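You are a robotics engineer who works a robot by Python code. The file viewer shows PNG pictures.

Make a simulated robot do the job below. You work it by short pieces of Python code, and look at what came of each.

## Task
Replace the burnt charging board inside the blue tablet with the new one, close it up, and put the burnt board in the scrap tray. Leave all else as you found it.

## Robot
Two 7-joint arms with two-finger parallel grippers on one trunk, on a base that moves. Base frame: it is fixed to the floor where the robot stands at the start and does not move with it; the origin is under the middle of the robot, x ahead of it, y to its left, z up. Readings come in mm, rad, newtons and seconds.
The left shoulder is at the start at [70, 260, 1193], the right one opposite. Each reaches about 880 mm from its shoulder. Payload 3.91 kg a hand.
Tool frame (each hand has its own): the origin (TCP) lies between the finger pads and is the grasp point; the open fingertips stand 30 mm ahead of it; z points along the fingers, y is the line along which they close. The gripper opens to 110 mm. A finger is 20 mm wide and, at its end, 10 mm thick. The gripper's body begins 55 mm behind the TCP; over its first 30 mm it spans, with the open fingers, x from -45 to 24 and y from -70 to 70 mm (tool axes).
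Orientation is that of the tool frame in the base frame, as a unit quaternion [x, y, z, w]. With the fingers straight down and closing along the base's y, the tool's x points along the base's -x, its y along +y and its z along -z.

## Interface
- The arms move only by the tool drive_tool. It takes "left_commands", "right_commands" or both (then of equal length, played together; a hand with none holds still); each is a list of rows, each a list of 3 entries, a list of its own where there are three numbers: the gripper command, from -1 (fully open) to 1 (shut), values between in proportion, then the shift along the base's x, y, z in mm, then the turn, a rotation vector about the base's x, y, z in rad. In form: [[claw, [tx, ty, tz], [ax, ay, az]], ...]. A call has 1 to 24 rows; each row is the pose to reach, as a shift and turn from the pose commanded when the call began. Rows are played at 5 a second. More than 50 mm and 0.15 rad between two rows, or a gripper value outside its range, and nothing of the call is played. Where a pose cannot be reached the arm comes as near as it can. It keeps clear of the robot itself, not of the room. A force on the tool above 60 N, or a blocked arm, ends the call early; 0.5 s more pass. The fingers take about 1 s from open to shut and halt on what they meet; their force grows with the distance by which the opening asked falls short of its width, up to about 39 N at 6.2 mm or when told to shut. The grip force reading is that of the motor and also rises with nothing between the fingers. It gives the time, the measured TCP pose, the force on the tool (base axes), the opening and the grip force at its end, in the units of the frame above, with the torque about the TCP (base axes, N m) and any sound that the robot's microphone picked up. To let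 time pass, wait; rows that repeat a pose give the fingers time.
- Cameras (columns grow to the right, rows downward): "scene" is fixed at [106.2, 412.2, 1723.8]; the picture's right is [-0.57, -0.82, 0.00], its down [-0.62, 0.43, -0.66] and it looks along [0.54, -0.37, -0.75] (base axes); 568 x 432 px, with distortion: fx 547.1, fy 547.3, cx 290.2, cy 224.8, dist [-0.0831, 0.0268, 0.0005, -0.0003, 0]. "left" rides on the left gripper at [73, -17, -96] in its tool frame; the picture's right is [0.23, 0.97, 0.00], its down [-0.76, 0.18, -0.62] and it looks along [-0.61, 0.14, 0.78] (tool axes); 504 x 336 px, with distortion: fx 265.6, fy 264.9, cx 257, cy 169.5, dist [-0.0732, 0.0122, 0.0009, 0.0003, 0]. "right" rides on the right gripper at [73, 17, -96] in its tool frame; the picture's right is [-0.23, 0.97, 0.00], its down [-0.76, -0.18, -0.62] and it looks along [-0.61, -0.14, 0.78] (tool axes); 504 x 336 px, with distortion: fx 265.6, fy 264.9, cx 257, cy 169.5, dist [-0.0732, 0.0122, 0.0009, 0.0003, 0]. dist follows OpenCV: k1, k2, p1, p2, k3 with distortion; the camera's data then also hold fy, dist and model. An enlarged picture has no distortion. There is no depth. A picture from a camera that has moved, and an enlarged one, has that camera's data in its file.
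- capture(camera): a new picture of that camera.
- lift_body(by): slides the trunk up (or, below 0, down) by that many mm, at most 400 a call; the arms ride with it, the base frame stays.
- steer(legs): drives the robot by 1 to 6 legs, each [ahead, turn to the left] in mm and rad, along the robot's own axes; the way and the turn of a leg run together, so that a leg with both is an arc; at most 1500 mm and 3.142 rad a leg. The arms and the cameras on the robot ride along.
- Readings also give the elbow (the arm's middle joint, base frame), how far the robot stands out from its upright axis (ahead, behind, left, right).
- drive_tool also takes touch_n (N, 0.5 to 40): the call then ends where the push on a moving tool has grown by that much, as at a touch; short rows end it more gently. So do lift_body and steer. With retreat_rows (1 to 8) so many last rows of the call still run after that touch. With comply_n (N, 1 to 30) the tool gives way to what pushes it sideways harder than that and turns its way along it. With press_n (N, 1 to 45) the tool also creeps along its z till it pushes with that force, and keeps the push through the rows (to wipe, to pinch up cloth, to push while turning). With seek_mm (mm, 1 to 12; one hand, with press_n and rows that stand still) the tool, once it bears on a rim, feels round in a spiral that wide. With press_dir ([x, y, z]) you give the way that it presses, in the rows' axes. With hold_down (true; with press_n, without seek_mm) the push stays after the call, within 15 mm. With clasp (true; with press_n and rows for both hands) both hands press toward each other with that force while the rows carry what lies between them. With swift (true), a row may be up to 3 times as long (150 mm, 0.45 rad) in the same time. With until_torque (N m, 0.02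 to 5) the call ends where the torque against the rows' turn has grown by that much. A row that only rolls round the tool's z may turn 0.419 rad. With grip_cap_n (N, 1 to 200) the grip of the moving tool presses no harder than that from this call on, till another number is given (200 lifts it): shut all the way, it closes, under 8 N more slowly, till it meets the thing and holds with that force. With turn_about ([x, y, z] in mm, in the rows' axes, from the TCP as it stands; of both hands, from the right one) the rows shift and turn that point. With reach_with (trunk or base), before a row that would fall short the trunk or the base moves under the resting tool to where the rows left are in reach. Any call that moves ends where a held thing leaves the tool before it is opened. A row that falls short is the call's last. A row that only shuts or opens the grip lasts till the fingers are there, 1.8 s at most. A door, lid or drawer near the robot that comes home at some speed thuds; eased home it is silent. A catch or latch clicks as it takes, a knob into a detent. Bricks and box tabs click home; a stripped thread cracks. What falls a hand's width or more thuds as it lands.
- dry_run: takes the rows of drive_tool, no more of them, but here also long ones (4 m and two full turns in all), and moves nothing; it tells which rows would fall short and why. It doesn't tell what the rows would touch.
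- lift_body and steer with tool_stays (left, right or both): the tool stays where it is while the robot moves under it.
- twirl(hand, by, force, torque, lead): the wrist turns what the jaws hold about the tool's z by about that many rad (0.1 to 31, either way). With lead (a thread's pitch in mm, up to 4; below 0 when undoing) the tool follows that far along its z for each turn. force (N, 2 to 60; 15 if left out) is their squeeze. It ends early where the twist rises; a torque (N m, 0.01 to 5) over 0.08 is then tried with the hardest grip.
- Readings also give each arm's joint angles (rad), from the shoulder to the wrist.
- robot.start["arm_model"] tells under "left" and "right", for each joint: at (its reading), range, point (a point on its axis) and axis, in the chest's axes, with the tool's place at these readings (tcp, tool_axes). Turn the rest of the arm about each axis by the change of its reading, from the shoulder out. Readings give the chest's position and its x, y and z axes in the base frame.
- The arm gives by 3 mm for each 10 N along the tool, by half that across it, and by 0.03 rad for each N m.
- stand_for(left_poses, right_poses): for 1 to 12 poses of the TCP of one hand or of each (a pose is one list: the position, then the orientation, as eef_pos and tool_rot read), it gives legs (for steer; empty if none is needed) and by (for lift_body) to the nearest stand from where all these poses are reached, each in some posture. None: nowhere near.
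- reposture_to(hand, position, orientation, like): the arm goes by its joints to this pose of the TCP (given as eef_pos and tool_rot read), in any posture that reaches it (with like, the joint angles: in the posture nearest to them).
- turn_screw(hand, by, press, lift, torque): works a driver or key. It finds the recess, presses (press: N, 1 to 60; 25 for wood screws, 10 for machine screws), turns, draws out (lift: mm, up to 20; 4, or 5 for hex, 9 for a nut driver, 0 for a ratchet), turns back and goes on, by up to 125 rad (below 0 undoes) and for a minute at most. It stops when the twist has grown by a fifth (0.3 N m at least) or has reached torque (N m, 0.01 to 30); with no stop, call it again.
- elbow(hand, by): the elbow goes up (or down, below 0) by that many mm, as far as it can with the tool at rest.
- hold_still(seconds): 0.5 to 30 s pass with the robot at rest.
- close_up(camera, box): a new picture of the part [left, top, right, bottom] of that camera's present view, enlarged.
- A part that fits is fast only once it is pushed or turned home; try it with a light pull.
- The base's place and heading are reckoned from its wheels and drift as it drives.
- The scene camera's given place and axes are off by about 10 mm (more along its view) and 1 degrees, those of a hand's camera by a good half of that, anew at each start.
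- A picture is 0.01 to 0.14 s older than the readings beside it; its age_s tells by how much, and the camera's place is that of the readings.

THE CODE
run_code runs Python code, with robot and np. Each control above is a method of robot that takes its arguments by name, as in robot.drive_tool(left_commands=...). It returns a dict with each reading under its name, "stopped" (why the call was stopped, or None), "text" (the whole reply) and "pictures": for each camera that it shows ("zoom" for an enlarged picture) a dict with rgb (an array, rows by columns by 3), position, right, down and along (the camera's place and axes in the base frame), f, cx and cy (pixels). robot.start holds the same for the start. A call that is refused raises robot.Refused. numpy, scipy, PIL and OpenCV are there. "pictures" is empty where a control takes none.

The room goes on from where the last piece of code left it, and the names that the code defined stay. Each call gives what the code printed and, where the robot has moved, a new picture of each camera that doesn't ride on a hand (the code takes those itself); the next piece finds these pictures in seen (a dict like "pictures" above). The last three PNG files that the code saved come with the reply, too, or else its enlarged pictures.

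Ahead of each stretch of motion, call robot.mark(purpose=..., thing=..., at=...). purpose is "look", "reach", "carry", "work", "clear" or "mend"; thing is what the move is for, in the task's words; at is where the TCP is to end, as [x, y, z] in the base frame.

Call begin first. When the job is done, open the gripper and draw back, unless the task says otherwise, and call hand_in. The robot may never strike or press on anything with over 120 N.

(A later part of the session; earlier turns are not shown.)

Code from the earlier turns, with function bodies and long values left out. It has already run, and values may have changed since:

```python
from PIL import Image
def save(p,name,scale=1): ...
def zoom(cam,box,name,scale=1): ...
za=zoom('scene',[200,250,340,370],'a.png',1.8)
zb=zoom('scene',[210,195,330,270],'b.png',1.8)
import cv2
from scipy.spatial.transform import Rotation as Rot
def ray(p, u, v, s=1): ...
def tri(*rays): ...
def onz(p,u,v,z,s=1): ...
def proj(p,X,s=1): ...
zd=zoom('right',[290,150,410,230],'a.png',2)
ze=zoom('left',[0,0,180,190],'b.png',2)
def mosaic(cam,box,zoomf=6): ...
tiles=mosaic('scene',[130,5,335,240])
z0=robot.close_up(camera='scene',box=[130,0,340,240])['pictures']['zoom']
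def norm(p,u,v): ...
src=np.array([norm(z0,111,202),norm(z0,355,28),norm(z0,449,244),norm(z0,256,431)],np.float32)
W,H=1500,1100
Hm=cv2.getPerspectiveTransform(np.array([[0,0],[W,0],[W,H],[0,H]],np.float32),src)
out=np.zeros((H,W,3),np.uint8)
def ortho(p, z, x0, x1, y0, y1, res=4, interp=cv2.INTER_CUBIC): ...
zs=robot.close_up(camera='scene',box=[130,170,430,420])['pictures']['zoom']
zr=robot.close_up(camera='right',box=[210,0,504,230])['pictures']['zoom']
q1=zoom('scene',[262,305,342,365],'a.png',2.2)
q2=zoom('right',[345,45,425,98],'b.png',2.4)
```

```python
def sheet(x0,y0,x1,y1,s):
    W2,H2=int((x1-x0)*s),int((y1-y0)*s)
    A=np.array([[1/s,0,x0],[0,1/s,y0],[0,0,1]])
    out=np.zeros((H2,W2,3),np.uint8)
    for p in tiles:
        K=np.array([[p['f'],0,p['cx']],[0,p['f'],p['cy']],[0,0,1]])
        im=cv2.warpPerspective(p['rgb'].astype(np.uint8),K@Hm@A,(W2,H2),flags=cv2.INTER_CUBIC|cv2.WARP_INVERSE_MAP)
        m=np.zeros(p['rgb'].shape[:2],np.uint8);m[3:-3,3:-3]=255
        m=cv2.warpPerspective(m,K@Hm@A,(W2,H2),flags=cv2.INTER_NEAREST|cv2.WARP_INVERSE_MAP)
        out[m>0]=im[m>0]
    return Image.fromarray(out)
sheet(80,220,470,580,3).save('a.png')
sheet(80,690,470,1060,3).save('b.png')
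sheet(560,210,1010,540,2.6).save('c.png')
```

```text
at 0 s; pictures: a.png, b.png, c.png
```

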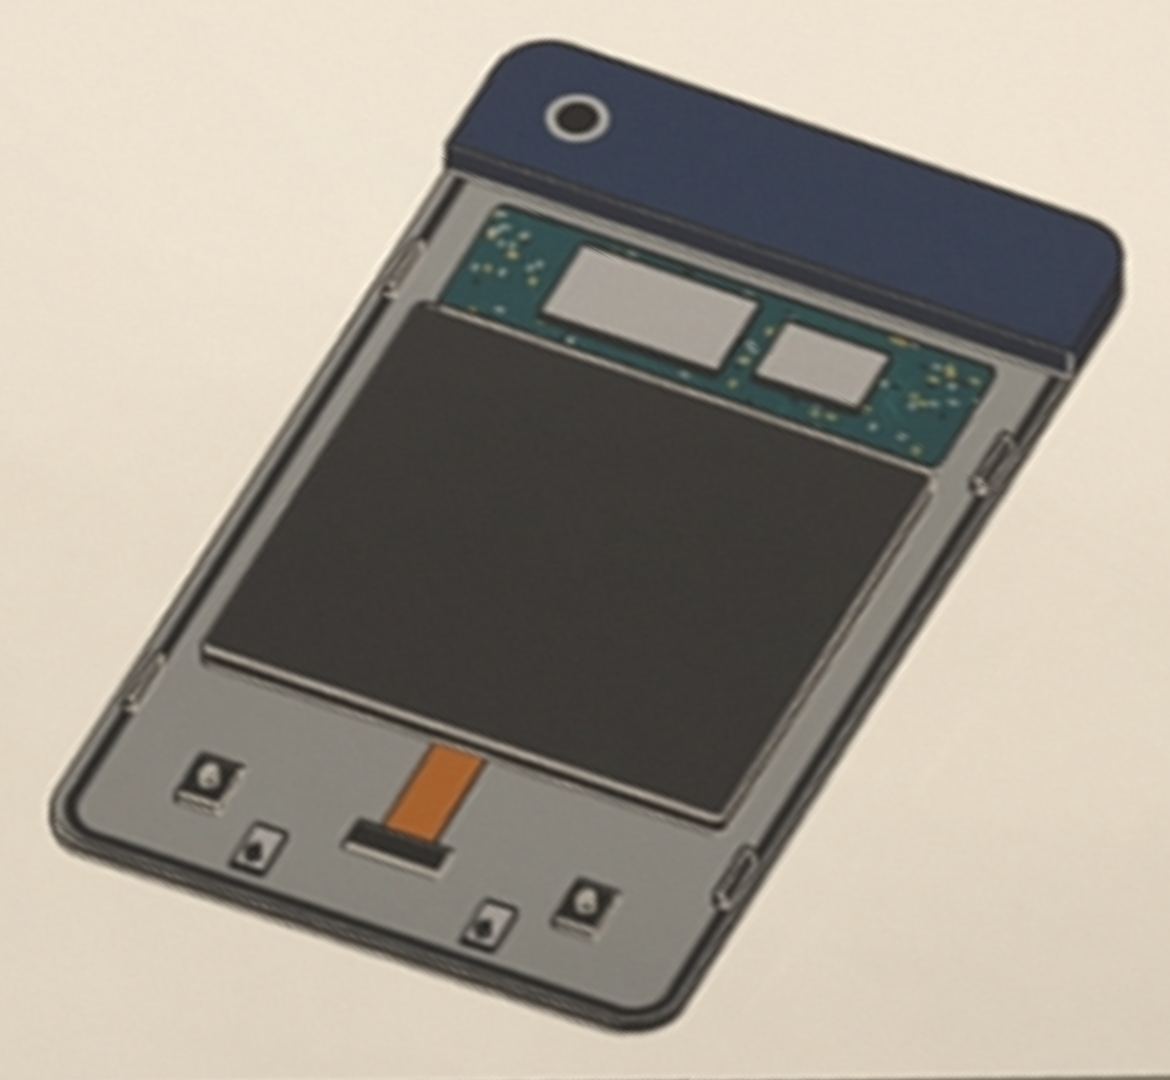

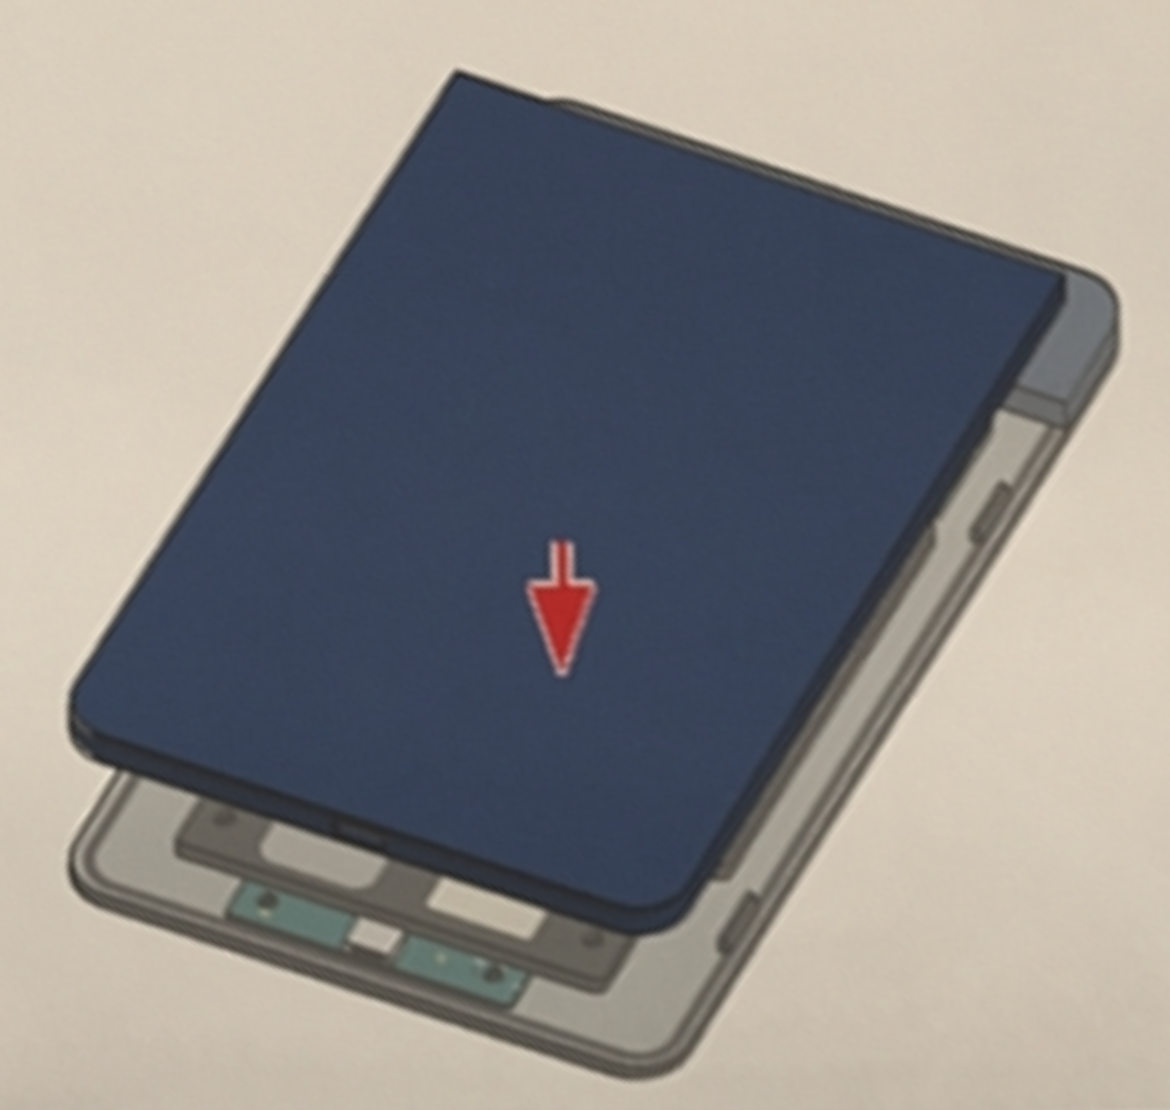

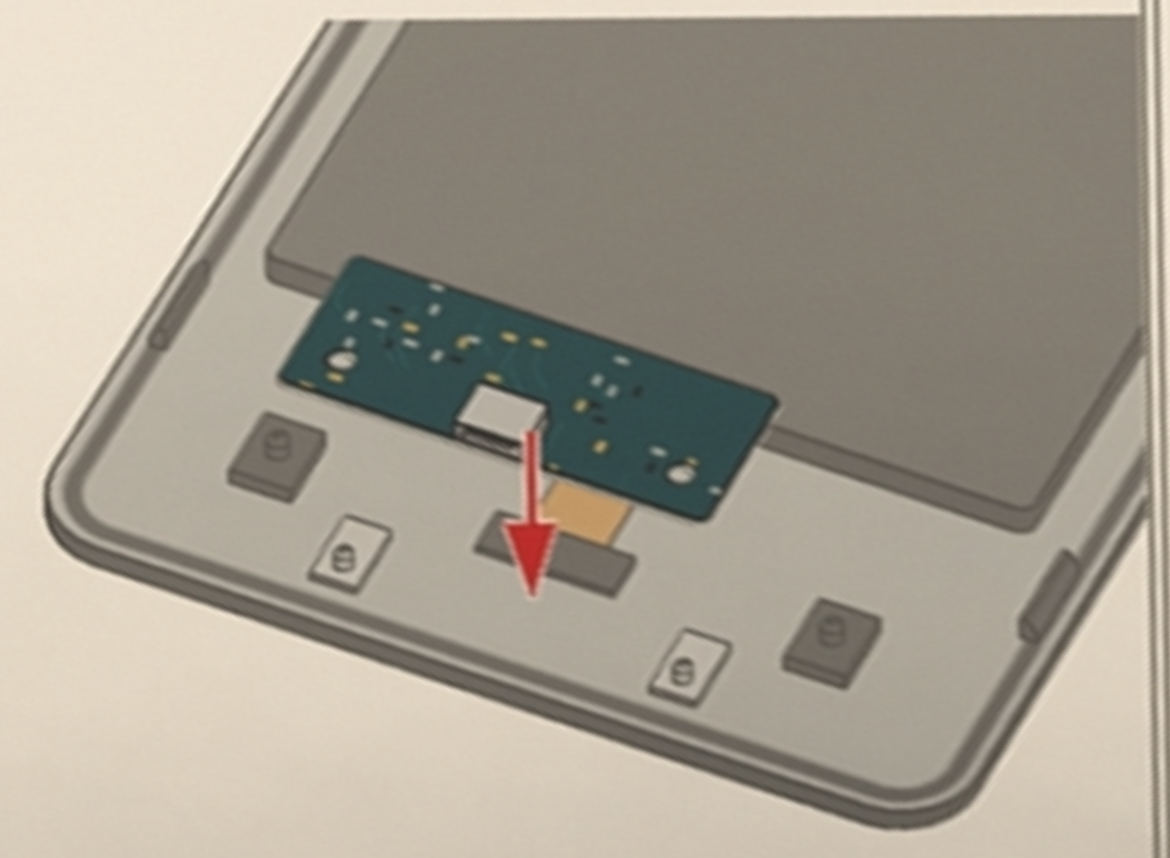

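```python
from PIL import ImageDraw
S=robot.start
def pose(r,h): return np.array(r[h+'_eef_pos'],float), Rot.from_quat(r[h+'_tool_rot'])
def draw(p,pts,name,s=2,lines=()):
    im=Image.fromarray(p['rgb'].astype(np.uint8)); im=im.resize((int(im.width*s),int(im.height*s)),Image.LANCZOS)
    d=ImageDraw.Draw(im)
    for X in pts:
        u,v=proj(p,X,s); d.ellipse([u-2.5,v-2.5,u+2.5,v+2.5],outline=(255,0,0))
    for L in lines:
        d.line([tuple(proj(p,X,s)) for X in L],fill=(255,255,0))
    im.save(name)
P,R=pose(S,'right')
pts=[P+R.apply([x,y,z]) for x in(-10,10) for y in(-55,55) for z in (30,20,0,-20)]+[P+R.apply([x,y,30]) for x in(-10,10) for y in(-65,65)]
f1=robot.close_up(camera='right',box=[60,110,240,260])['pictures']['zoom']; draw(f1,pts,'a.png',2.2)
f2=robot.close_up(camera='right',box=[330,70,504,210])['pictures']['zoom']; draw(f2,pts,'b.png',2.2)
f3=robot.close_up(camera='scene',box=[400,100,560,260])['pictures']['zoom']; draw(f3,pts,'c.png',2.2)
print(S['left_tool_rot'],S['right_tool_rot'],S['right_eef_pos'])
print(S['arm_model'])
```

```text
[0.0, 1.0, 0.0, 0.0] [0.0, 1.0, 0.001, 0.0] [382.7, -50.8, 1185.4]
{'left': {'at': [-0.699, 2.34433, 0.60947, 1.88775, -1.14581, 0.45728, 2.47488], 'range': [[-1.15192, 2.96706], [-0.40143, 2.56563], [-2.56563, 2.56563], [0.03491, 2.51327], [-1.46608, 1.46608], [-2.00713, 2.00713], [-3.00197, 3.00197]], 'point': [[69.8, 187.6, 0.1], [69.8, 260.0, 0.1], [120.8, 341.2, 60.9], [267.5, 518.3, 195.9], [453.4, 395.5, 123.8], [480.3, 416.7, 54.2], [480.3, 416.7, -0.8]], 'axis': [[0.0, -1.0, -0.0002], [0.7656, 0.0001, -0.6433], [-0.4494, -0.7154, -0.535], [0.0609, 0.573, -0.8173], [-0.7048, -0.5551, -0.4417], [-0.6187, 0.7856, 0.0001], [-0.0001, -0.0002, 1.0]], 'slides': [False, False, False, False, False, False, False], 'tcp':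 [480.3, 416.8, -135.8], 'tool_axes': [[-1.0, -0.0005, -0.0001], [-0.0005, 1.0, 0.0002], [0.0001, 0.0002, -1.0]]}, 'right': {'at': [2.25898, 0.18204, -1.49819, 1.96734, -1.45997, 0.69674, -2.86129], 'range': [[-1.15192, 2.96706], [-0.40143, 2.56563], [-2.56563, 2.56563], [0.03491, 2.51327], [-1.46608, 1.46608], [-2.00713, 2.00713], [-3.00197, 3.00197]], 'point': [[69.8, -188.0, 0.1], [69.8, -260.3, 0.0], [156.0, -280.9, 71.0], [360.1, -298.4, 241.8], [334.8, -65.7, 242.3], [382.7, -51.8, 182.8], [382.7, -51.7, 127.8]], 'axis': [[0.0, -1.0, -0.0002], [0.6353, 0.0001, -0.7723], [0.7595, -0.1811, 0.6248], [-0.6438, -0.0715, 0.7619], [0.7366, 0.2118, 0.6423], [-0.2772, 0.9608, 0.0011], [0.0005, 0.0013, -1.0]], 'slides': [False, False, False, False, False, False, False], 'tcp': [382.8, -51.6, -7.2], 'tool_axes': [[-1.0, -0.0006, -0.0005], [-0.0006, 1.0, 0.0013], [0.0005, 0.0013, -1.0]]}}
at 0 s; pictures: a.png, b.png, c.png
```

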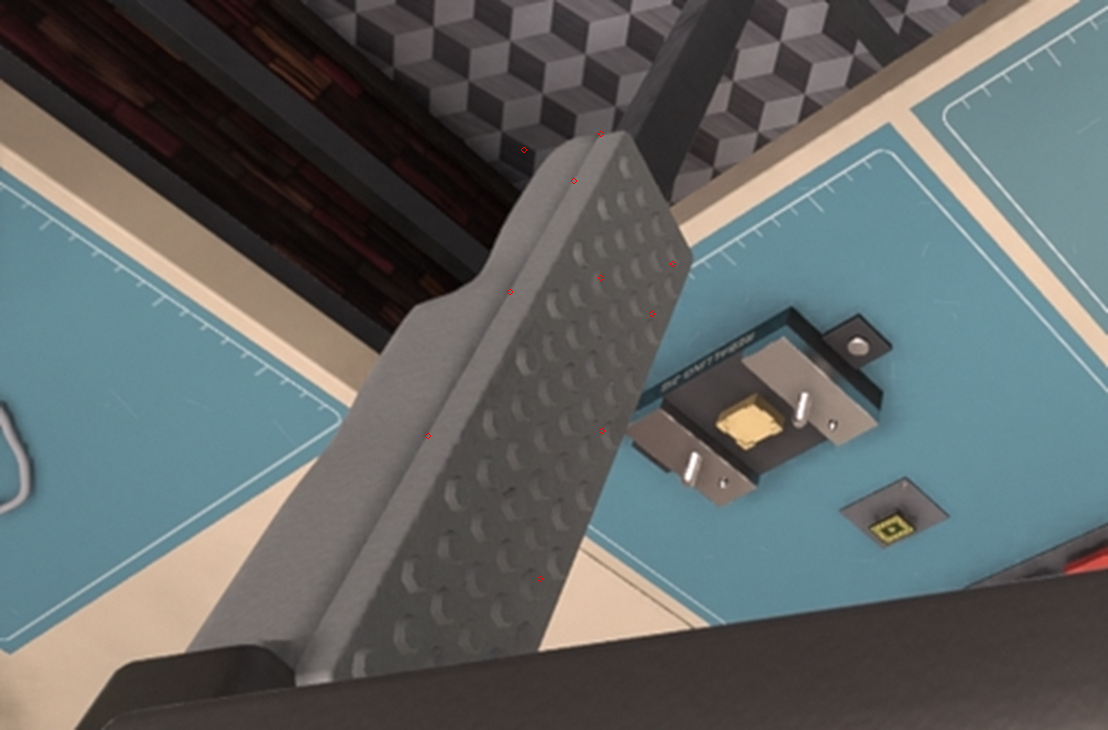

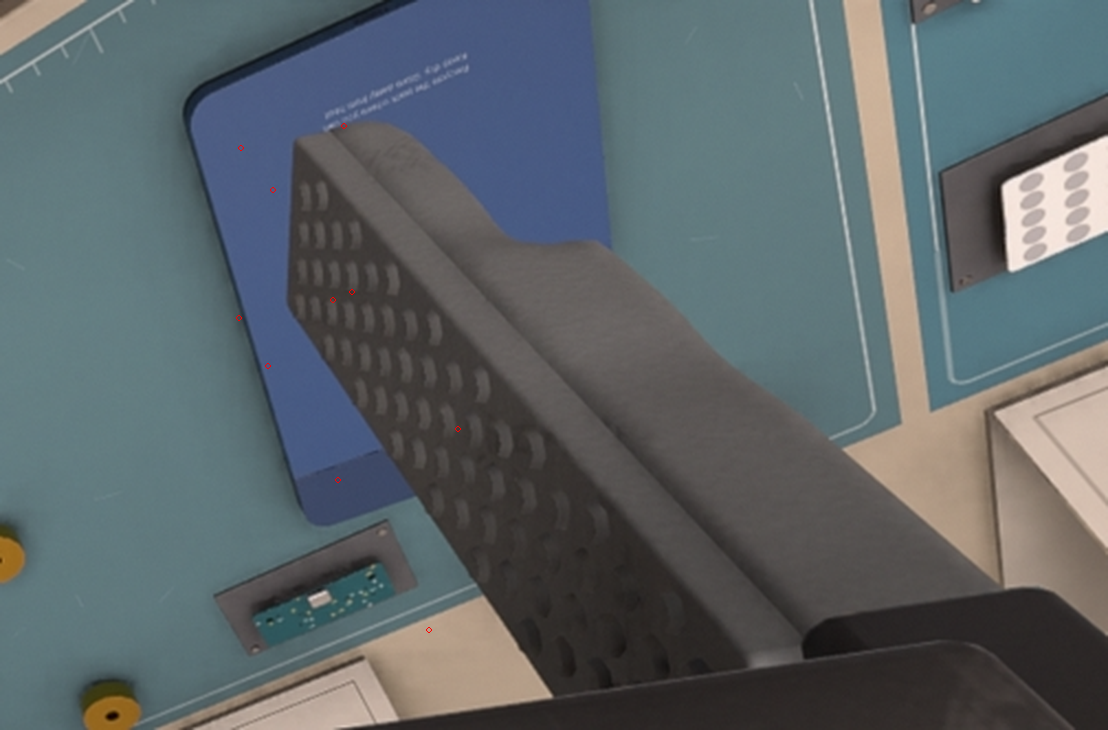

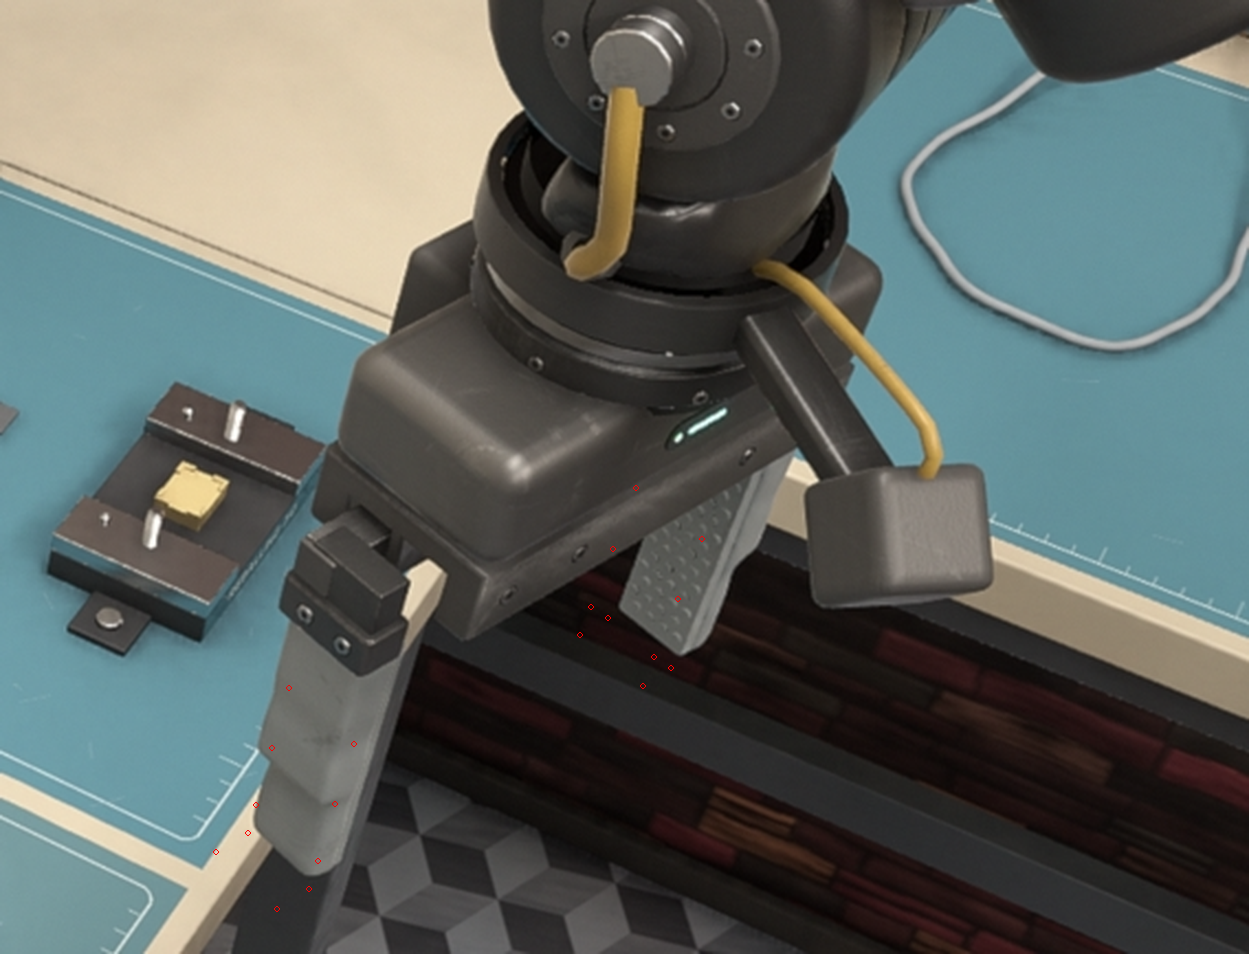

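```python
P,R=pose(S,'left')
ptsl=[P+R.apply([x,y,z]) for x in(-10,10) for y in(-55,55) for z in (30,)]
g1=robot.close_up(camera='left',box=[90,60,210,140])['pictures']['zoom']; draw(g1,ptsl,'a.png',2)
g2=robot.close_up(camera='left',box=[290,110,410,190])['pictures']['zoom']; draw(g2,ptsl,'b.png',2)
g3=robot.close_up(camera='scene',box=[70,300,230,420])['pictures']['zoom']; draw(g3,ptsl,'c.png',2)
r=robot.capture(camera='left'); print(r.keys()); print(r['text'])
```

```text
dict_keys(['stopped', 'text', 'taken', 'pictures'])
taken
at 0 s; pictures: a.png, b.png, c.png
```

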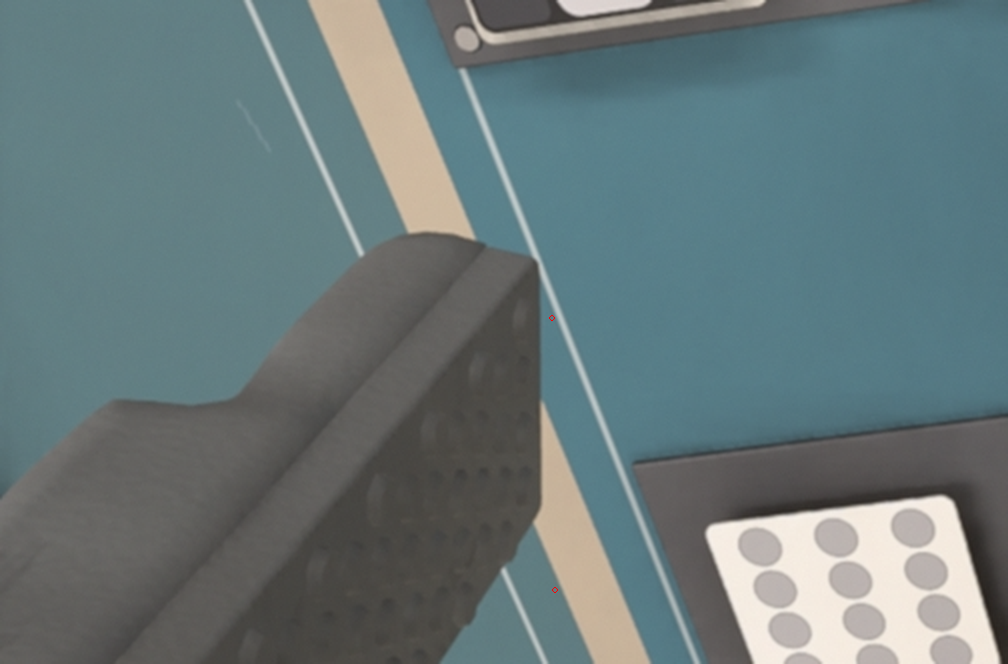

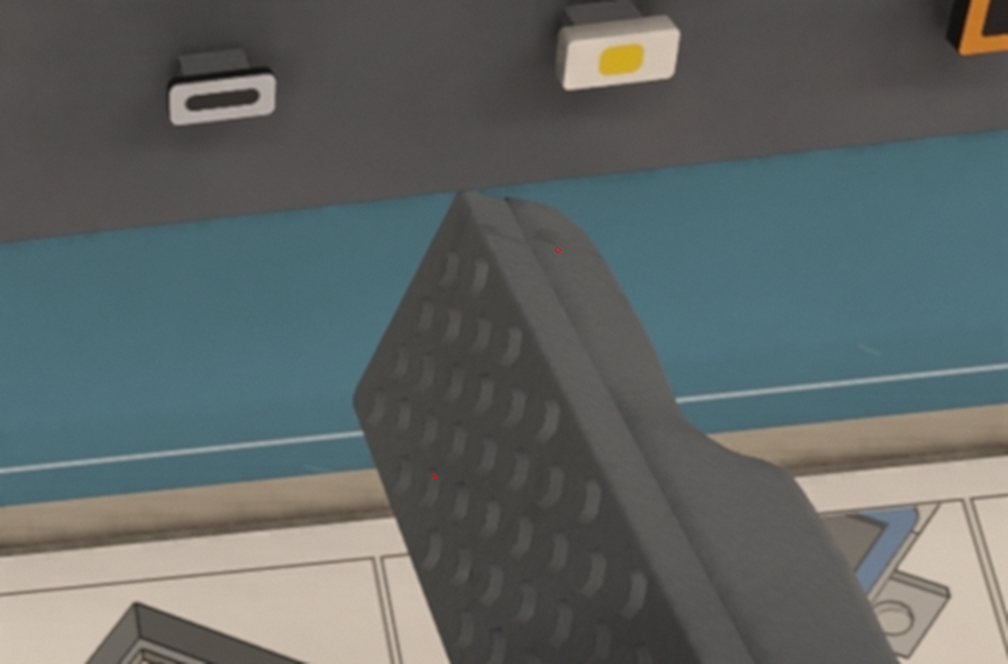

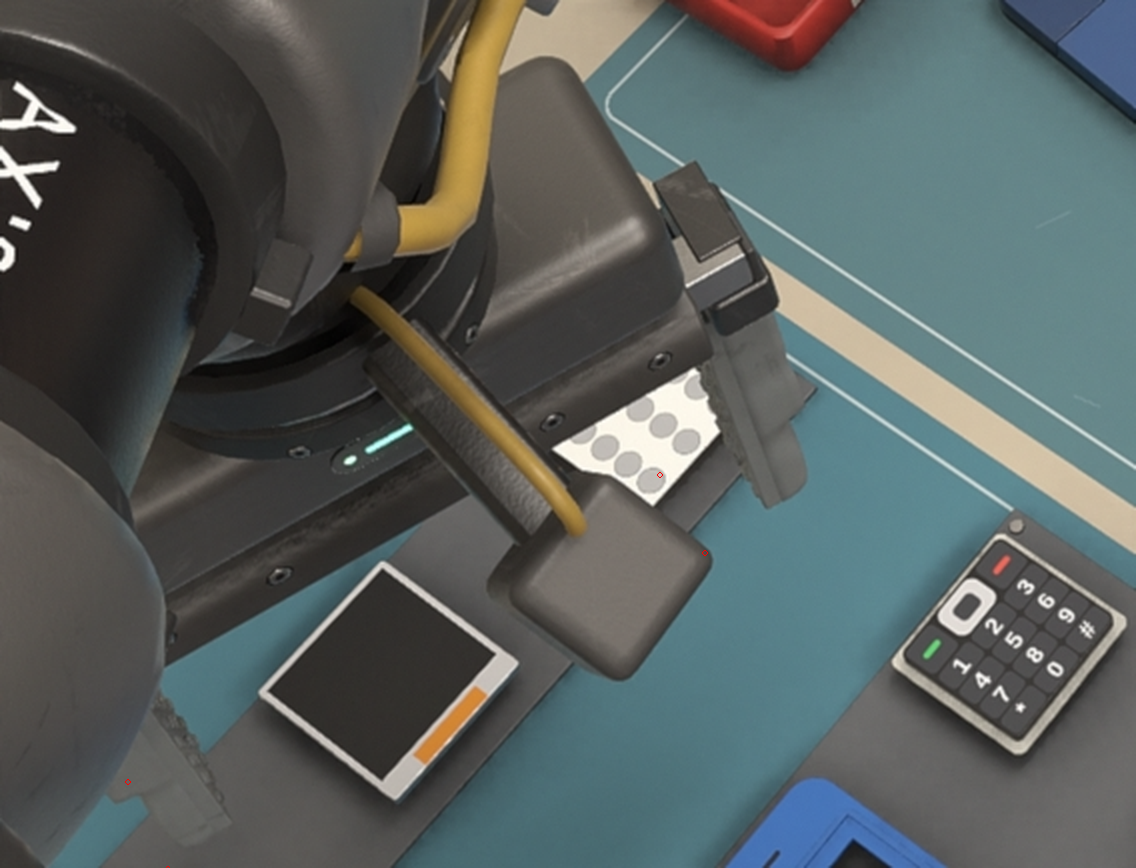

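```python
from scipy.optimize import least_squares
CAL={c:np.zeros(6) for c in ('scene','left','right')}
def cor(p,cam,cal=None):
    c=(cal or CAL)[cam]
    M=np.array([p['right'],p['down'],p['along']],float).T
    U,_,Vt=np.linalg.svd(M);M=U@Vt
    q=dict(p); q['position']=np.array(p['position'])+M@c[:3]
    M2=M@Rot.from_rotvec(c[3:]).as_matrix()
    q['right'],q['down'],q['along']=M2.T
    return q
PL,RL=pose(S,'left');PR,RR=pose(S,'right')
known=[(f1,'right',2.2,624,131,PR+RR.apply([10,-55,30])),(f1,'right',2.2,693,257,PR+RR.apply([-10,-55,30])),
(f2,'right',2.2,295,138,PR+RR.apply([10,55,30])),(f2,'right',2.2,287,303,PR+RR.apply([-10,55,30])),
(f3,'scene',2.2,681,657,PR+RR.apply([10,-55,30])),(f3,'scene',2.2,620,607,PR+RR.apply([-10,-55,30])),
(g3,'scene',2,768,508,PL+RL.apply([10,-55,30])),(g3,'scene',2,231,822,PL+RL.apply([10,55,30])),
(g1,'left',2,538,260,PL+RL.apply([10,-55,30])),(g1,'left',2,541,510,PL+RL.apply([-10,-55,30])),
(g2,'left',2,461,190,PL+RL.apply([10,55,30])),(g2,'left',2,353,400,PL+RL.apply([-10,55,30]))]
def oo(p,a,b):
    return proj(p,[820-(b+.5)/2,340-(a+.5)/2,875])
obs={ 'screw':(None,[(g3,'scene',2,1017,525),(g1,'left',2,467,39),(f2,'right',2.2,930,7)]),
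'strip':(None,[(g3,'scene',2,816,389),(g1,'left',2,635,464),(f2,'right',2.2,943,171)]),
'scr':(0,[(g3,'scene',2,1087,401),(g1,'left',2,254,127),(f2,'right',2.2,803,83)]),
'scr2':(0,[(g3,'scene',2,1054,219),(f2,'right',2.2,704,239)]),
'seamR':(None,[(ze,'left',2,57,486),(zd,'right',2,672,93),(za,'scene',1.8,469,104)]),
'plate':(None,[(ze,'left',2,55,583),(zd,'right',2,537,287),(zb,'scene',1.8,411,462)]),
'pk1':(None,[(zb,'scene',1.8,465,207),(zd,'right',2,368,485)]),
'pk2':(None,[(zb,'scene',1.8,856,399),(zd,'right',2,170,229)]),
's3':(0,[(zb,'scene',1.8,713,563),(zd,'right',2,457,283)]),
's4':(0,[(zb,'scene',1.8,903,298),(zd,'right',2,40,299)]),
's5':(0,[(zb,'scene',1.8,697,302),(zd,'right',2,211,348)]),
't0':(0,[(q1,'scene',2.2,1106,563),(q2,'right',2.4,254,212)]),
}
A_=[(331,807),(422,771),(514,736),(606,700),(699,665),(792,629),(885,593)]
B_=[(316,807),(407,771),(497,736),(587,701),(677,666),(767,631),(856,596)]
for i,(a,b) in enumerate(zip(A_,B_)):
    obs['tk%d'%i]=(0,[(zs,'scene',1,*oo(zs,*a)),(zr,'right',1,*oo(zr,*b))])
names=list(obs)
X0=[onz(obs[n][1][0][0],obs[n][1][0][3],obs[n][1][0][4],865,obs[n][1][0][2]) for n in names]
def res(x):
    cal=dict(scene=x[:6],left=x[6:12],right=x[12:18]); zt=x[18]; X=x[19:].reshape(-1,3); r=[]
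    r+=list(x[:3]/10)+list(x[3:6]/.017)+list(x[6:9]/5)+list(x[9:12]/.01)+list(x[12:15]/5)+list(x[15:18]/.01)
    for p,c,s,u,v,Xk in known:
        q=cor(p,c,cal); d=np.linalg.norm(Xk-q['position']); r+=list((proj(q,Xk,s)-[u,v])/s/p['f']*d/0.6)
    for n,Xi in zip(names,X):
        zz,ol=obs[n]
        if zz is not None: r.append((Xi[2]-zt-zz)/0.1)
        for p,c,s,u,v in ol:
            q=cor(p,c,cal); d=np.linalg.norm(Xi-q['position']); r+=list((proj(q,Xi,s)-[u,v])/s/p['f']*d/0.4)
    return np.array(r)
sol=least_squares(res,np.r_[np.zeros(18),865,np.ravel(X0)],x_scale='jac')
x=sol.x;CAL=dict(scene=x[:6],left=x[6:12],right=x[12:18])
print({k:(v[:3],np.degrees(v[3:])) for k,v in CAL.items()},x[18],np.sqrt(np.linalg.inv(sol.jac.T@sol.jac)[18,18]))
print(sol.fun)
for n,Xi in zip(names,x[19:].reshape(-1,3)): print(n,Xi)
Xs=x[19:].reshape(-1,3);print(np.linalg.norm(Xs[-1]-Xs[-7]))
```

```text
{'scene': (array([-37.47, -51.73,  10.23]), array([-4.51,  2.02, -0.49])), 'left': (array([ 9.9 , 21.79, -6.47]), array([ 5.96, -1.9 ,  0.49])), 'right': (array([-10.55,  12.4 ,   7.06]), array([5.2 , 2.3 , 1.69]))} 887.322092707405 1.3320728281415384
[ -3.75  -5.17   1.02  -4.63   2.07  -0.5    1.98   4.36  -1.29  10.4   -3.31   0.85  -2.11   2.48   1.41   9.07   4.02   2.94  -1.67   1.95  -1.49
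   5.76  -1.97  -3.5   -0.78  -0.81   1.77   2.16   1.32   0.58  -3.95   0.7    0.08   4.35   1.21   2.15   1.19   4.09  -2.07  -1.81  -0.85   1.42
  -1.43  -0.19   0.24  -3.07  -0.     1.93   1.24   0.01   0.05   3.12  -0.15  -1.92  -0.15  -0.95   1.73  -0.05  -4.33   0.66   4.79  -1.17   3.68
  -3.35   3.88   0.23  -0.05  -0.16  -0.1    2.64   0.49   2.66   0.2    1.21  -0.35   4.01   2.17   5.34   0.73   8.14  -1.31   7.62   1.23   6.01
  -0.46   6.     6.23 -36.22 -28.79 -26.13 -49.02  -1.27   9.49   5.5    7.34  10.56  -1.89  12.16   3.91  10.21  10.92  -0.54   0.97  -3.72   1.91
  -1.9    0.65  -1.84   2.32  -2.03   0.29  -0.38   1.11  -1.68   1.36  -0.41  -0.63   2.07  -3.07   2.61  -0.92  -0.61   2.74  -2.75   3.16  -0.52
  -0.38   2.    -1.72   2.26  -0.28  -0.1    1.16   0.43   0.9    0.94   0.25  -0.59   3.43  -1.52   2.61]
screw [490.87 304.84 891.38]
strip [547.59 325.91 888.96]
scr [508.65 275.02 887.31]
scr2 [554.86 254.36 887.2 ]
seamR [619.44 119.51 885.06]
plate [677.24  91.98 874.1 ]
pk1 [726.14  44.93 881.22]
pk2 [626.82   4.14 887.76]
s3 [630.68  59.99 887.94]
s4 [642.43 -25.3  887.2 ]
s5 [668.37  13.59 887.13]
t0 [428.96 104.05 887.27]
tk0 [395.84 194.78 887.39]
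tk1 [412.74 148.47 887.28]
tk2 [428.67 103.11 887.26]
tk3 [444.5   58.51 887.26]
tk4 [459.81  14.33 887.28]
tk5 [475.14 -29.2  887.31]
tk6 [490.28 -71.88 887.35]
282.8937236259308
at 0 s; pictures: none, as the robot has not moved
```

```python
obs['s3']=(0,[(zb,'scene',1.8,713,563),(zd,'right',2,360,121)])
sol=least_squares(res,np.r_[np.zeros(18),865,np.ravel(X0)],x_scale='jac')
x=sol.x;CAL=dict(scene=x[:6],left=x[6:12],right=x[12:18])
print({k:(v[:3],np.degrees(v[3:])) for k,v in CAL.items()},x[18],np.sqrt(np.linalg.inv(sol.jac.T@sol.jac)[18,18]))
print(sol.fun)
for n,Xi in zip(names,x[19:].reshape(-1,3)): print(n,Xi)
Xs=x[19:].reshape(-1,3);print(np.linalg.norm(Xs[-1]-Xs[-7]))
ZT=x[18]
Image.fromarray(ortho(cor(za,'scene'),ZT+10,440,700,50,270,4)).save('a.png')
Image.fromarray(ortho(cor(zs,'scene'),ZT,380,820,-160,360,2)).save('b.png')
```

```text
{'scene': (array([-2.44,  4.12, -4.4 ]), array([-0.19, -0.56,  0.09])), 'left': (array([ 4.4 ,  6.44, -7.48]), array([ 0.22, -0.07, -0.42])), 'right': (array([-2.96,  0.67,  3.66]), array([ 0.09, -0.31,  0.06]))} 856.1001068465505 1.4206775852306934
[-0.24  0.41 -0.44 -0.2  -0.58  0.1   0.88  1.29 -1.5   0.38 -0.12 -0.74 -0.59  0.13  0.73  0.16 -0.55  0.1  -0.36 -0.87  0.24  0.86 -0.25 -1.35
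  0.07  0.79  0.28 -0.43 -0.48 -0.32 -1.55  1.06  1.36 -0.11  0.05 -0.55  0.02  1.06  0.12 -0.51 -0.53  0.81  0.3   0.01 -0.22  1.18 -0.06 -0.88
 -0.4  -0.52 -0.1  -0.03 -0.07 -0.47  0.04  0.66  1.58  0.65 -2.2   0.37  3.26 -0.19  0.17 -1.62  0.55 -0.85 -0.13  0.21 -0.15 -0.6  -0.34 -0.21
  0.06  0.37  0.03 -0.41  0.31 -0.07 -0.   -0.01  0.   -0.01 -0.05 -0.29  0.03 -0.28  0.08 -0.6  -0.28 -0.46 -0.62  0.04 -0.3   0.17 -0.32 -0.04
  0.03 -0.2  -0.12 -0.15 -0.24 -0.01 -0.8  -1.11 -0.32 -1.12  0.23 -0.8   0.82 -0.79  0.01 -0.09  0.38 -0.32  0.38  0.02 -0.09  0.38 -0.42  0.43
 -0.06 -0.1   0.8  -0.02  0.68  0.41 -0.03  0.37  0.13  0.28  0.3   0.    0.38  0.67  0.13  0.74  0.08 -0.06  1.46 -0.49  1.2 ]
screw [521.65 299.51 857.6 ]
strip [583.94 323.39 855.81]
scr [540.99 268.73 856.1 ]
scr2 [592.44 249.49 856.08]
seamR [661.53 108.68 865.92]
plate [726.93  79.56 857.03]
pk1 [779.19  30.27 869.9 ]
pk2 [673.43 -13.11 870.21]
s3 [661.21  37.16 856.11]
s4 [702.56 -48.59 856.1 ]
s5 [730.65  -6.05 856.1 ]
t0 [459.13  91.74 856.1 ]
tk0 [422.23 184.41 856.12]
tk1 [440.84 137.51 856.09]
tk2 [458.83  90.76 856.09]
tk3 [477.05  44.05 856.09]
tk4 [495.01  -2.91 856.1 ]
tk5 [513.22 -49.85 856.1 ]
tk6 [531.42 -96.5  856.11]
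301.39026622294654
at 0 s; pictures: a.png, b.png
```

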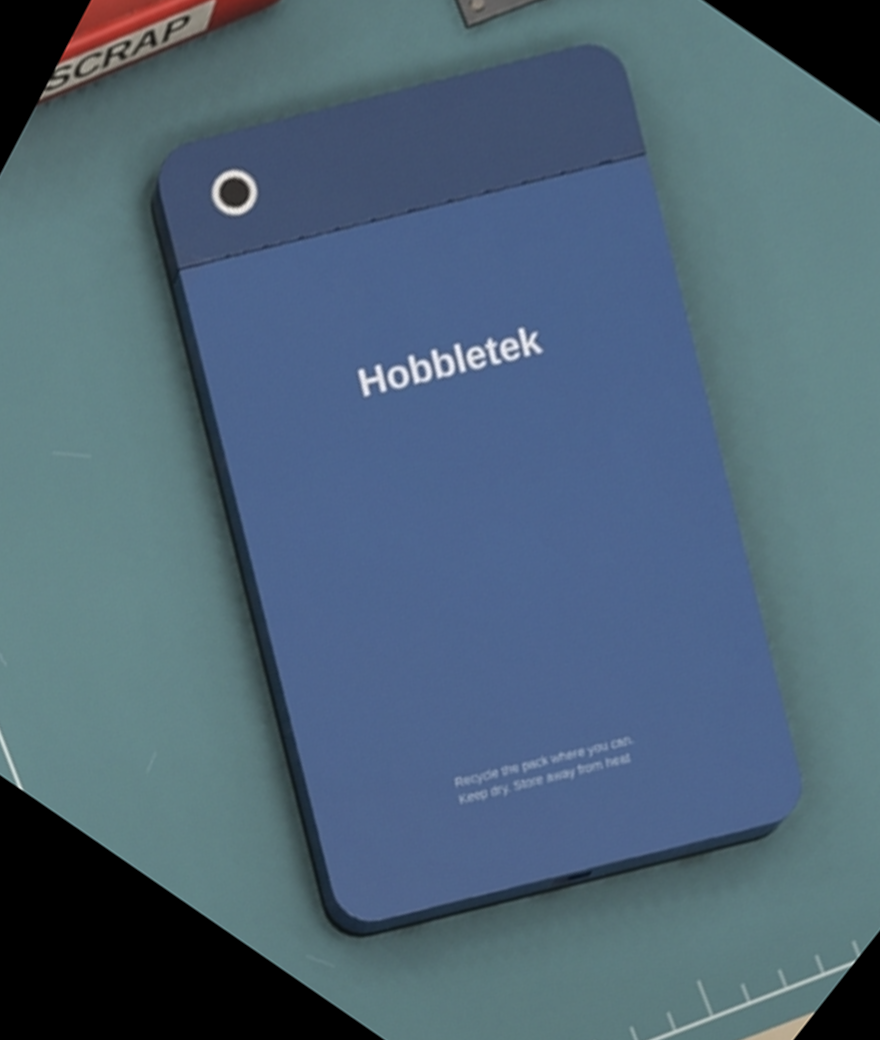

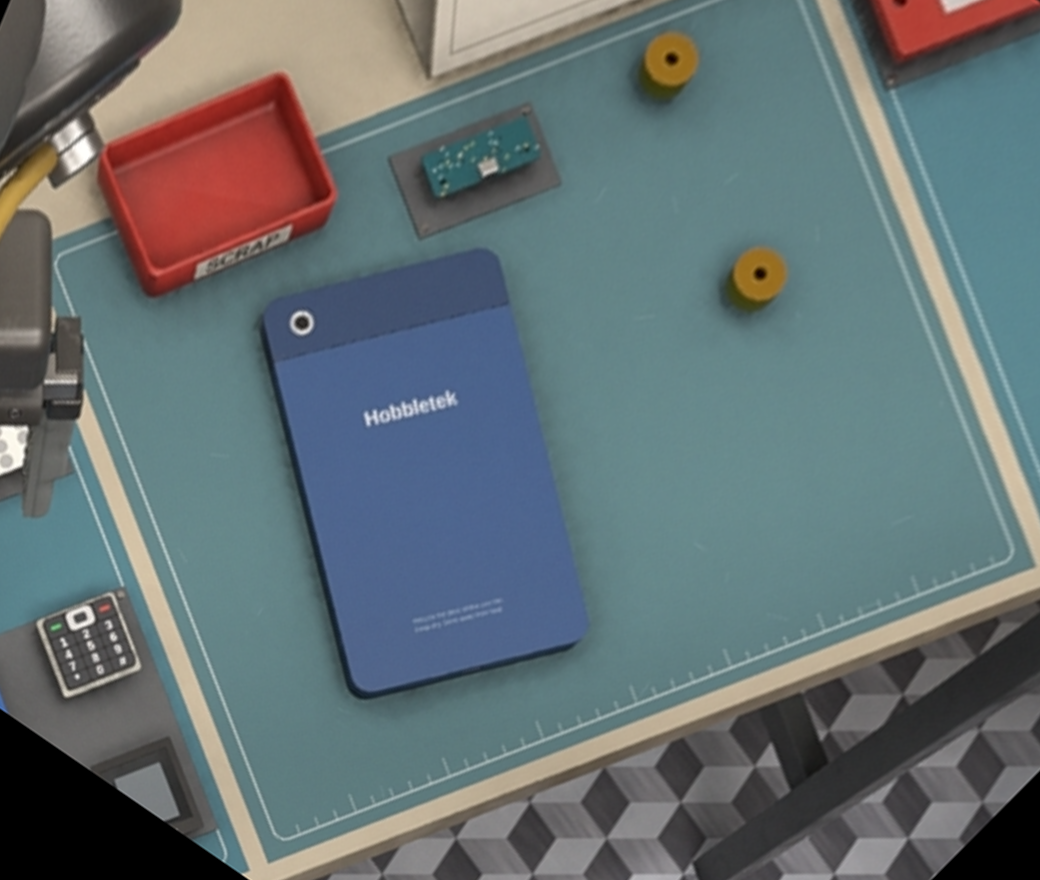

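```python
def enh(p,name,s=2.2,g=0.55,box=None):
    a=(p['rgb']/255.)**g*255
    im=Image.fromarray(a.astype(np.uint8))
    if box: im=im.crop(box)
    im.resize((int(im.width*s),int(im.height*s)),Image.LANCZOS).save(name)
def avg(cam,box,n=4):
    ps_=[robot.close_up(camera=cam,box=[float(b) for b in box])['pictures']['zoom'] for _ in range(n)]
    p=dict(ps_[0]);p['rgb']=np.mean([q['rgb'] for q in ps_],0);return p
k1=avg('scene',[292,221,330,249]);enh(k1,'a.png',1.8)
k2=avg('right',[295,165,327,187]);enh(k2,'b.png',2)
k3=avg('scene',[215,226,262,262]);enh(k3,'c.png',1.8,0.7)
```

```text
at 0 s; pictures: a.png, b.png, c.png
```

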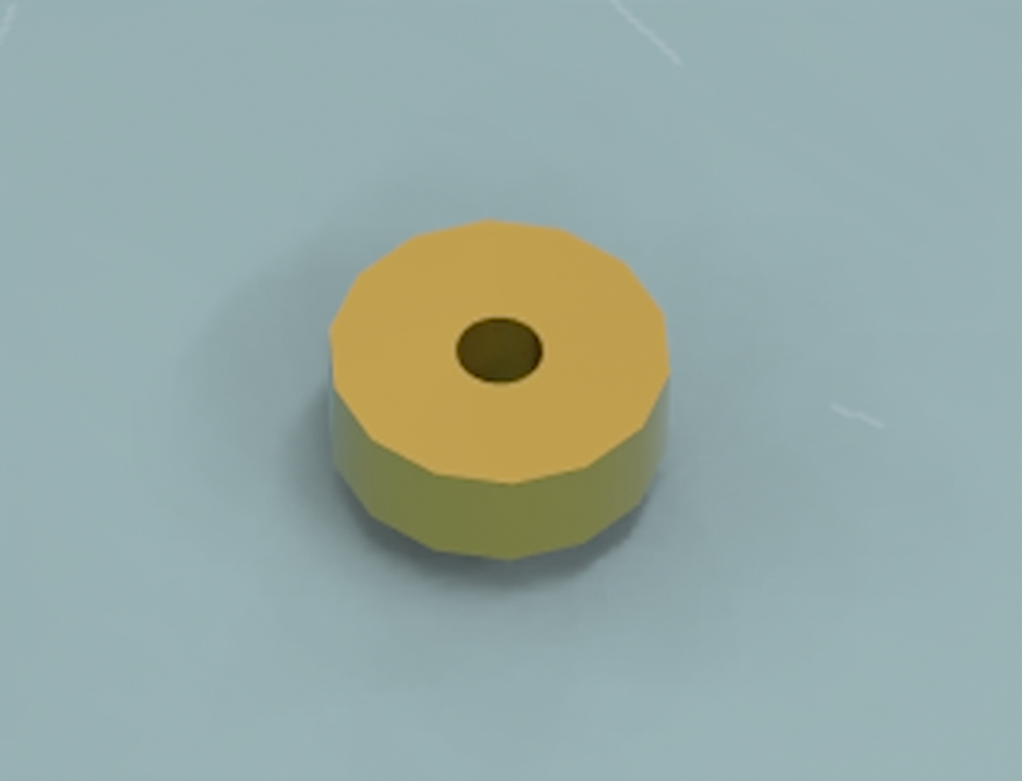

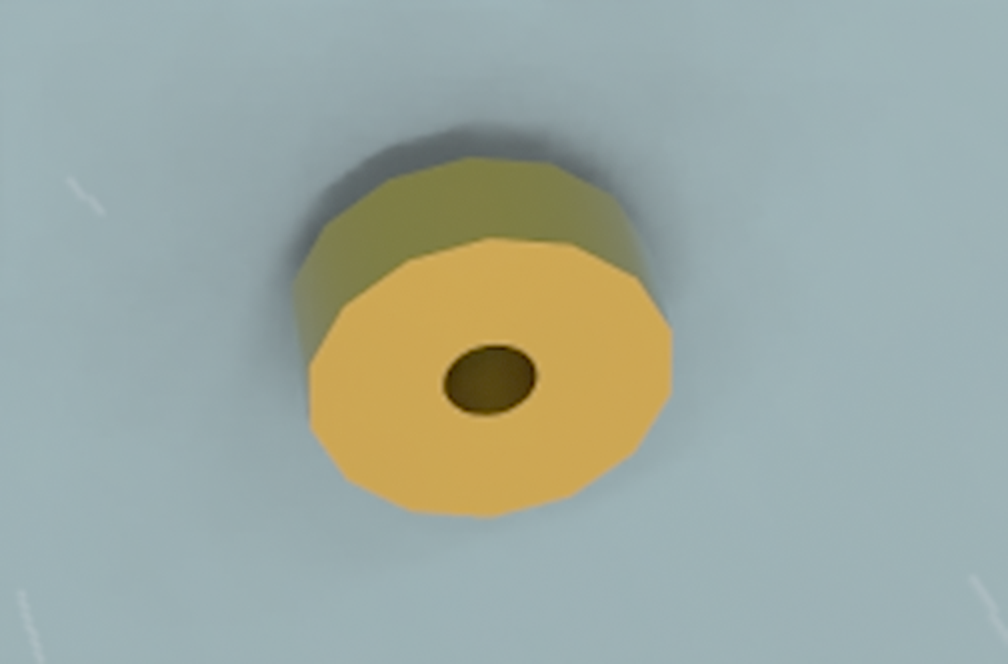

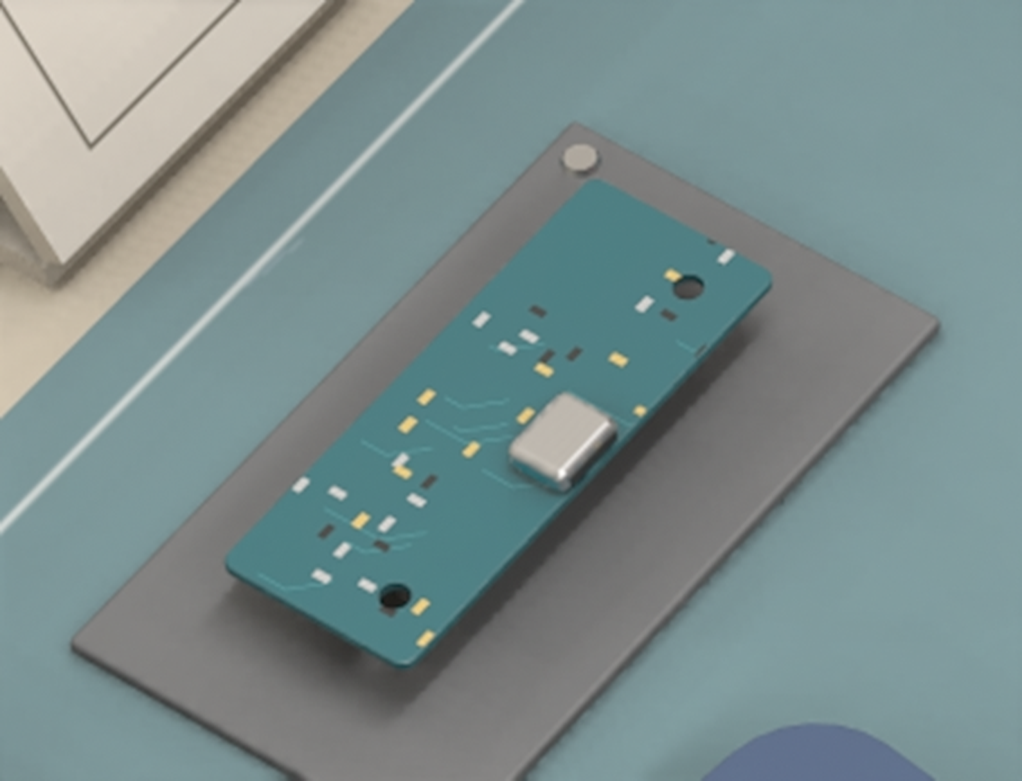

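```python
ZT=857.0
th=np.radians(13.9); U=np.array([np.cos(th),np.sin(th),0]); V=np.array([-np.sin(th),np.cos(th),0]); Z=np.array([0,0,1.])
SEAM=np.array([647.1,167.0,ZT])
def T(u,v,h=0): return SEAM+u*U+v*V+h*Z
def orient(xdir,lean=0,leandir=None):
    xd=np.array(xdir,float);xd/=np.linalg.norm(xd)
    R0=Rot.from_matrix(np.array([xd,np.cross(-Z,xd),-Z]).T)
    ld=xd if leandir is None else np.array(leandir,float)/np.linalg.norm(leandir)
    return Rot.from_rotvec(np.cross(Z,ld)*np.radians(lean))*R0
AM=S['arm_model']
def fk(h,q,chest=np.array([0.,0,1193.])):
    m=AM[h];Rm=np.eye(3);t=np.zeros(3);pts=[]
    for a,p_,q0,qi in zip(m['axis'],m['point'],m['at'],q):
        a=np.array(a);a=a/np.linalg.norm(a);p_=np.array(p_)
        pts.append(Rm@p_+t+chest)
        Ri=Rot.from_rotvec(a*(qi-q0)).as_matrix()
        t=t+Rm@(p_-Ri@p_);Rm=Rm@Ri
    return Rm@np.array(m['tcp'])+t+chest,Rot.from_matrix(Rm@np.array(m['tool_axes']).T),np.array(pts)
print(fk('right',S['right_joint angles'])[0])
def ik(h,P,R,q0):
    rg=np.array(AM[h]['range'])
    def f(q):
        p,r,_=fk(h,q);return np.r_[(p-P),(r*R.inv()).as_rotvec()*200,(q-q0)*0.3]
    s=least_squares(f,np.clip(q0,rg[:,0]+.051,rg[:,1]-.051),bounds=(rg[:,0]+.05,rg[:,1]-.05));return s.x,np.linalg.norm(s.fun[:6])
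def rel(h,P,R,g,cur=None):
    P0,R0=cur or CMD[h]; return [float(g),[float(a) for a in P-P0],[float(a) for a in (R*R0.inv()).as_rotvec()]]
CMD={h:pose(S,h) for h in('left','right')}
def tcp(tip,R,off=(0,0,30)): return np.array(tip)-R.apply(off)
tests={'left':[('hold',T(12,-25,10),orient(V,20)),('pry',T(-18,70,4),orient(V,15)),('clasp',T(-87,70,4),orient(V,10)),('park',T(-120,-80,4),orient(V,10))],
'right':[('hold',T(12,25,10),orient(-V,20)),('pry',T(-18,-70,4),orient(-V,15)),('clasp',T(-87,-70,4),orient(-V,10)),('park',T(-120,-220,4),orient(-V,10)),('claspin',T(-87,-70,4),orient(V,-15))]}
for h in tests:
    for n,tip,R in tests[h]:
        P=tcp(tip,R);q,e=ik(h,P,R,np.array(S[h+'_joint angles']))
        print(h,n,q,round(e,2),fk(h,q)[2][3])
        print('   ',robot.dry_run(**{h+'_commands':[rel(h,P,R,-1)]})['text'])
```

```text
[ 382.77  -51.06 1185.8 ]
left hold [-1.1   2.52  0.66  1.79 -0.31  0.18  1.47] 123.98 [ 364.34  466.2  1315.03]
    left hand would fall short: row 1 (row 1: joint 1, 2 at its end (1 is at the shoulder); short by 147.0 mm and 0.559 rad; another posture of the arm reaches the last pose; with reach_with the robot looks for a place from which the rows are in reach)
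left pry [-1.1   2.52  0.59  1.77 -0.41  0.22  1.41] 67.68 [ 363.99  467.66 1313.39]
    left hand would fall short: row 1 (row 1: joint 1, 2 at its end (1 is at the shoulder); short by 68.0 mm and 0.314 rad; another posture of the arm reaches the last pose; with reach_with the robot looks for a place from which the rows are in reach)
left clasp [-1.1   2.52  0.66  1.94 -0.54  0.12  1.48] 54.62 [ 364.32  466.31 1314.9 ]
    left hand would fall short: row 1 (row 1: joint 1, 2 at its end (1 is at the shoulder); short by 53.0 mm and 0.279 rad; another posture of the arm reaches the last pose; with reach_with the robot looks for a place from which the rows are in reach)
left park [-1.1   2.52  0.79  2.08 -0.44  0.03  1.62] 146.17 [ 364.7   463.83 1318.11]
    left hand would fall short: row 1 (row 1: joint 1, 2 at its end (1 is at the shoulder); short by 192.0 mm and 0.646 rad; another posture of the arm reaches the last pose; with reach_with the robot looks for a place from which the rows are in reach)
right hold [ 1.42 -0.35 -2.52  0.08  1.42  1.74 -2.95] 177.92 [ 410.72 -112.94 1114.24]
    right hand would fall short: row 1 (row 1: joint 3, 7 at its end (1 is at the shoulder); short by 342.0 mm and 1.361 rad; no clear posture reaches the last pose from here; it does with the base 100.0 mm ahead and 0.0 to the left and the trunk moved by -150.0; it does with the tool turned by [0.122, -0.471, -0.175] rad about the base axes; with reach_with the robot looks for a place from which the rows are in reach)
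right pry [ 1.75 -0.35 -2.52  2.08 -1.42 -1.37 -2.95] 295.58 [ 417.83 -112.96 1229.46]
    right hand would fall short: row 1 (row 1: joint 3, 7 at its end (1 is at the shoulder); short by 324.0 mm and 1.396 rad; another posture of the arm reaches the last pose; with reach_with the robot looks for a place from which the rows are in reach)
right clasp [ 1.79 -0.35 -2.44  2.24 -1.42 -1.26 -2.95] 264.53 [ 415.1  -111.26 1245.17]
    right hand would fall short: row 1 (row 1: joint 3, 7 at its end (1 is at the shoulder); short by 286.0 mm and 1.379 rad; another posture of the arm reaches the last pose; with reach_with the robot looks for a place from which the rows are in reach)
right park [ 1.88 -0.35 -2.52  2.41 -1.42 -1.09 -2.95] 240.76 [ 409.7  -112.97 1276.26]
    right hand would fall short: row 1 (row 1: joint 3, 7 at its end (1 is at the shoulder); short by 288.0 mm and 1.449 rad; another posture of the arm reaches the last pose; with reach_with the robot looks for a place from which the rows are in reach)
right claspin [ 1.58 -0.16 -1.81  0.93 -1.17  0.32 -2.24] 0.0 [ 439.02 -171.98 1187.63]
    every row is in reach
at 0 s; pictures: scene
```

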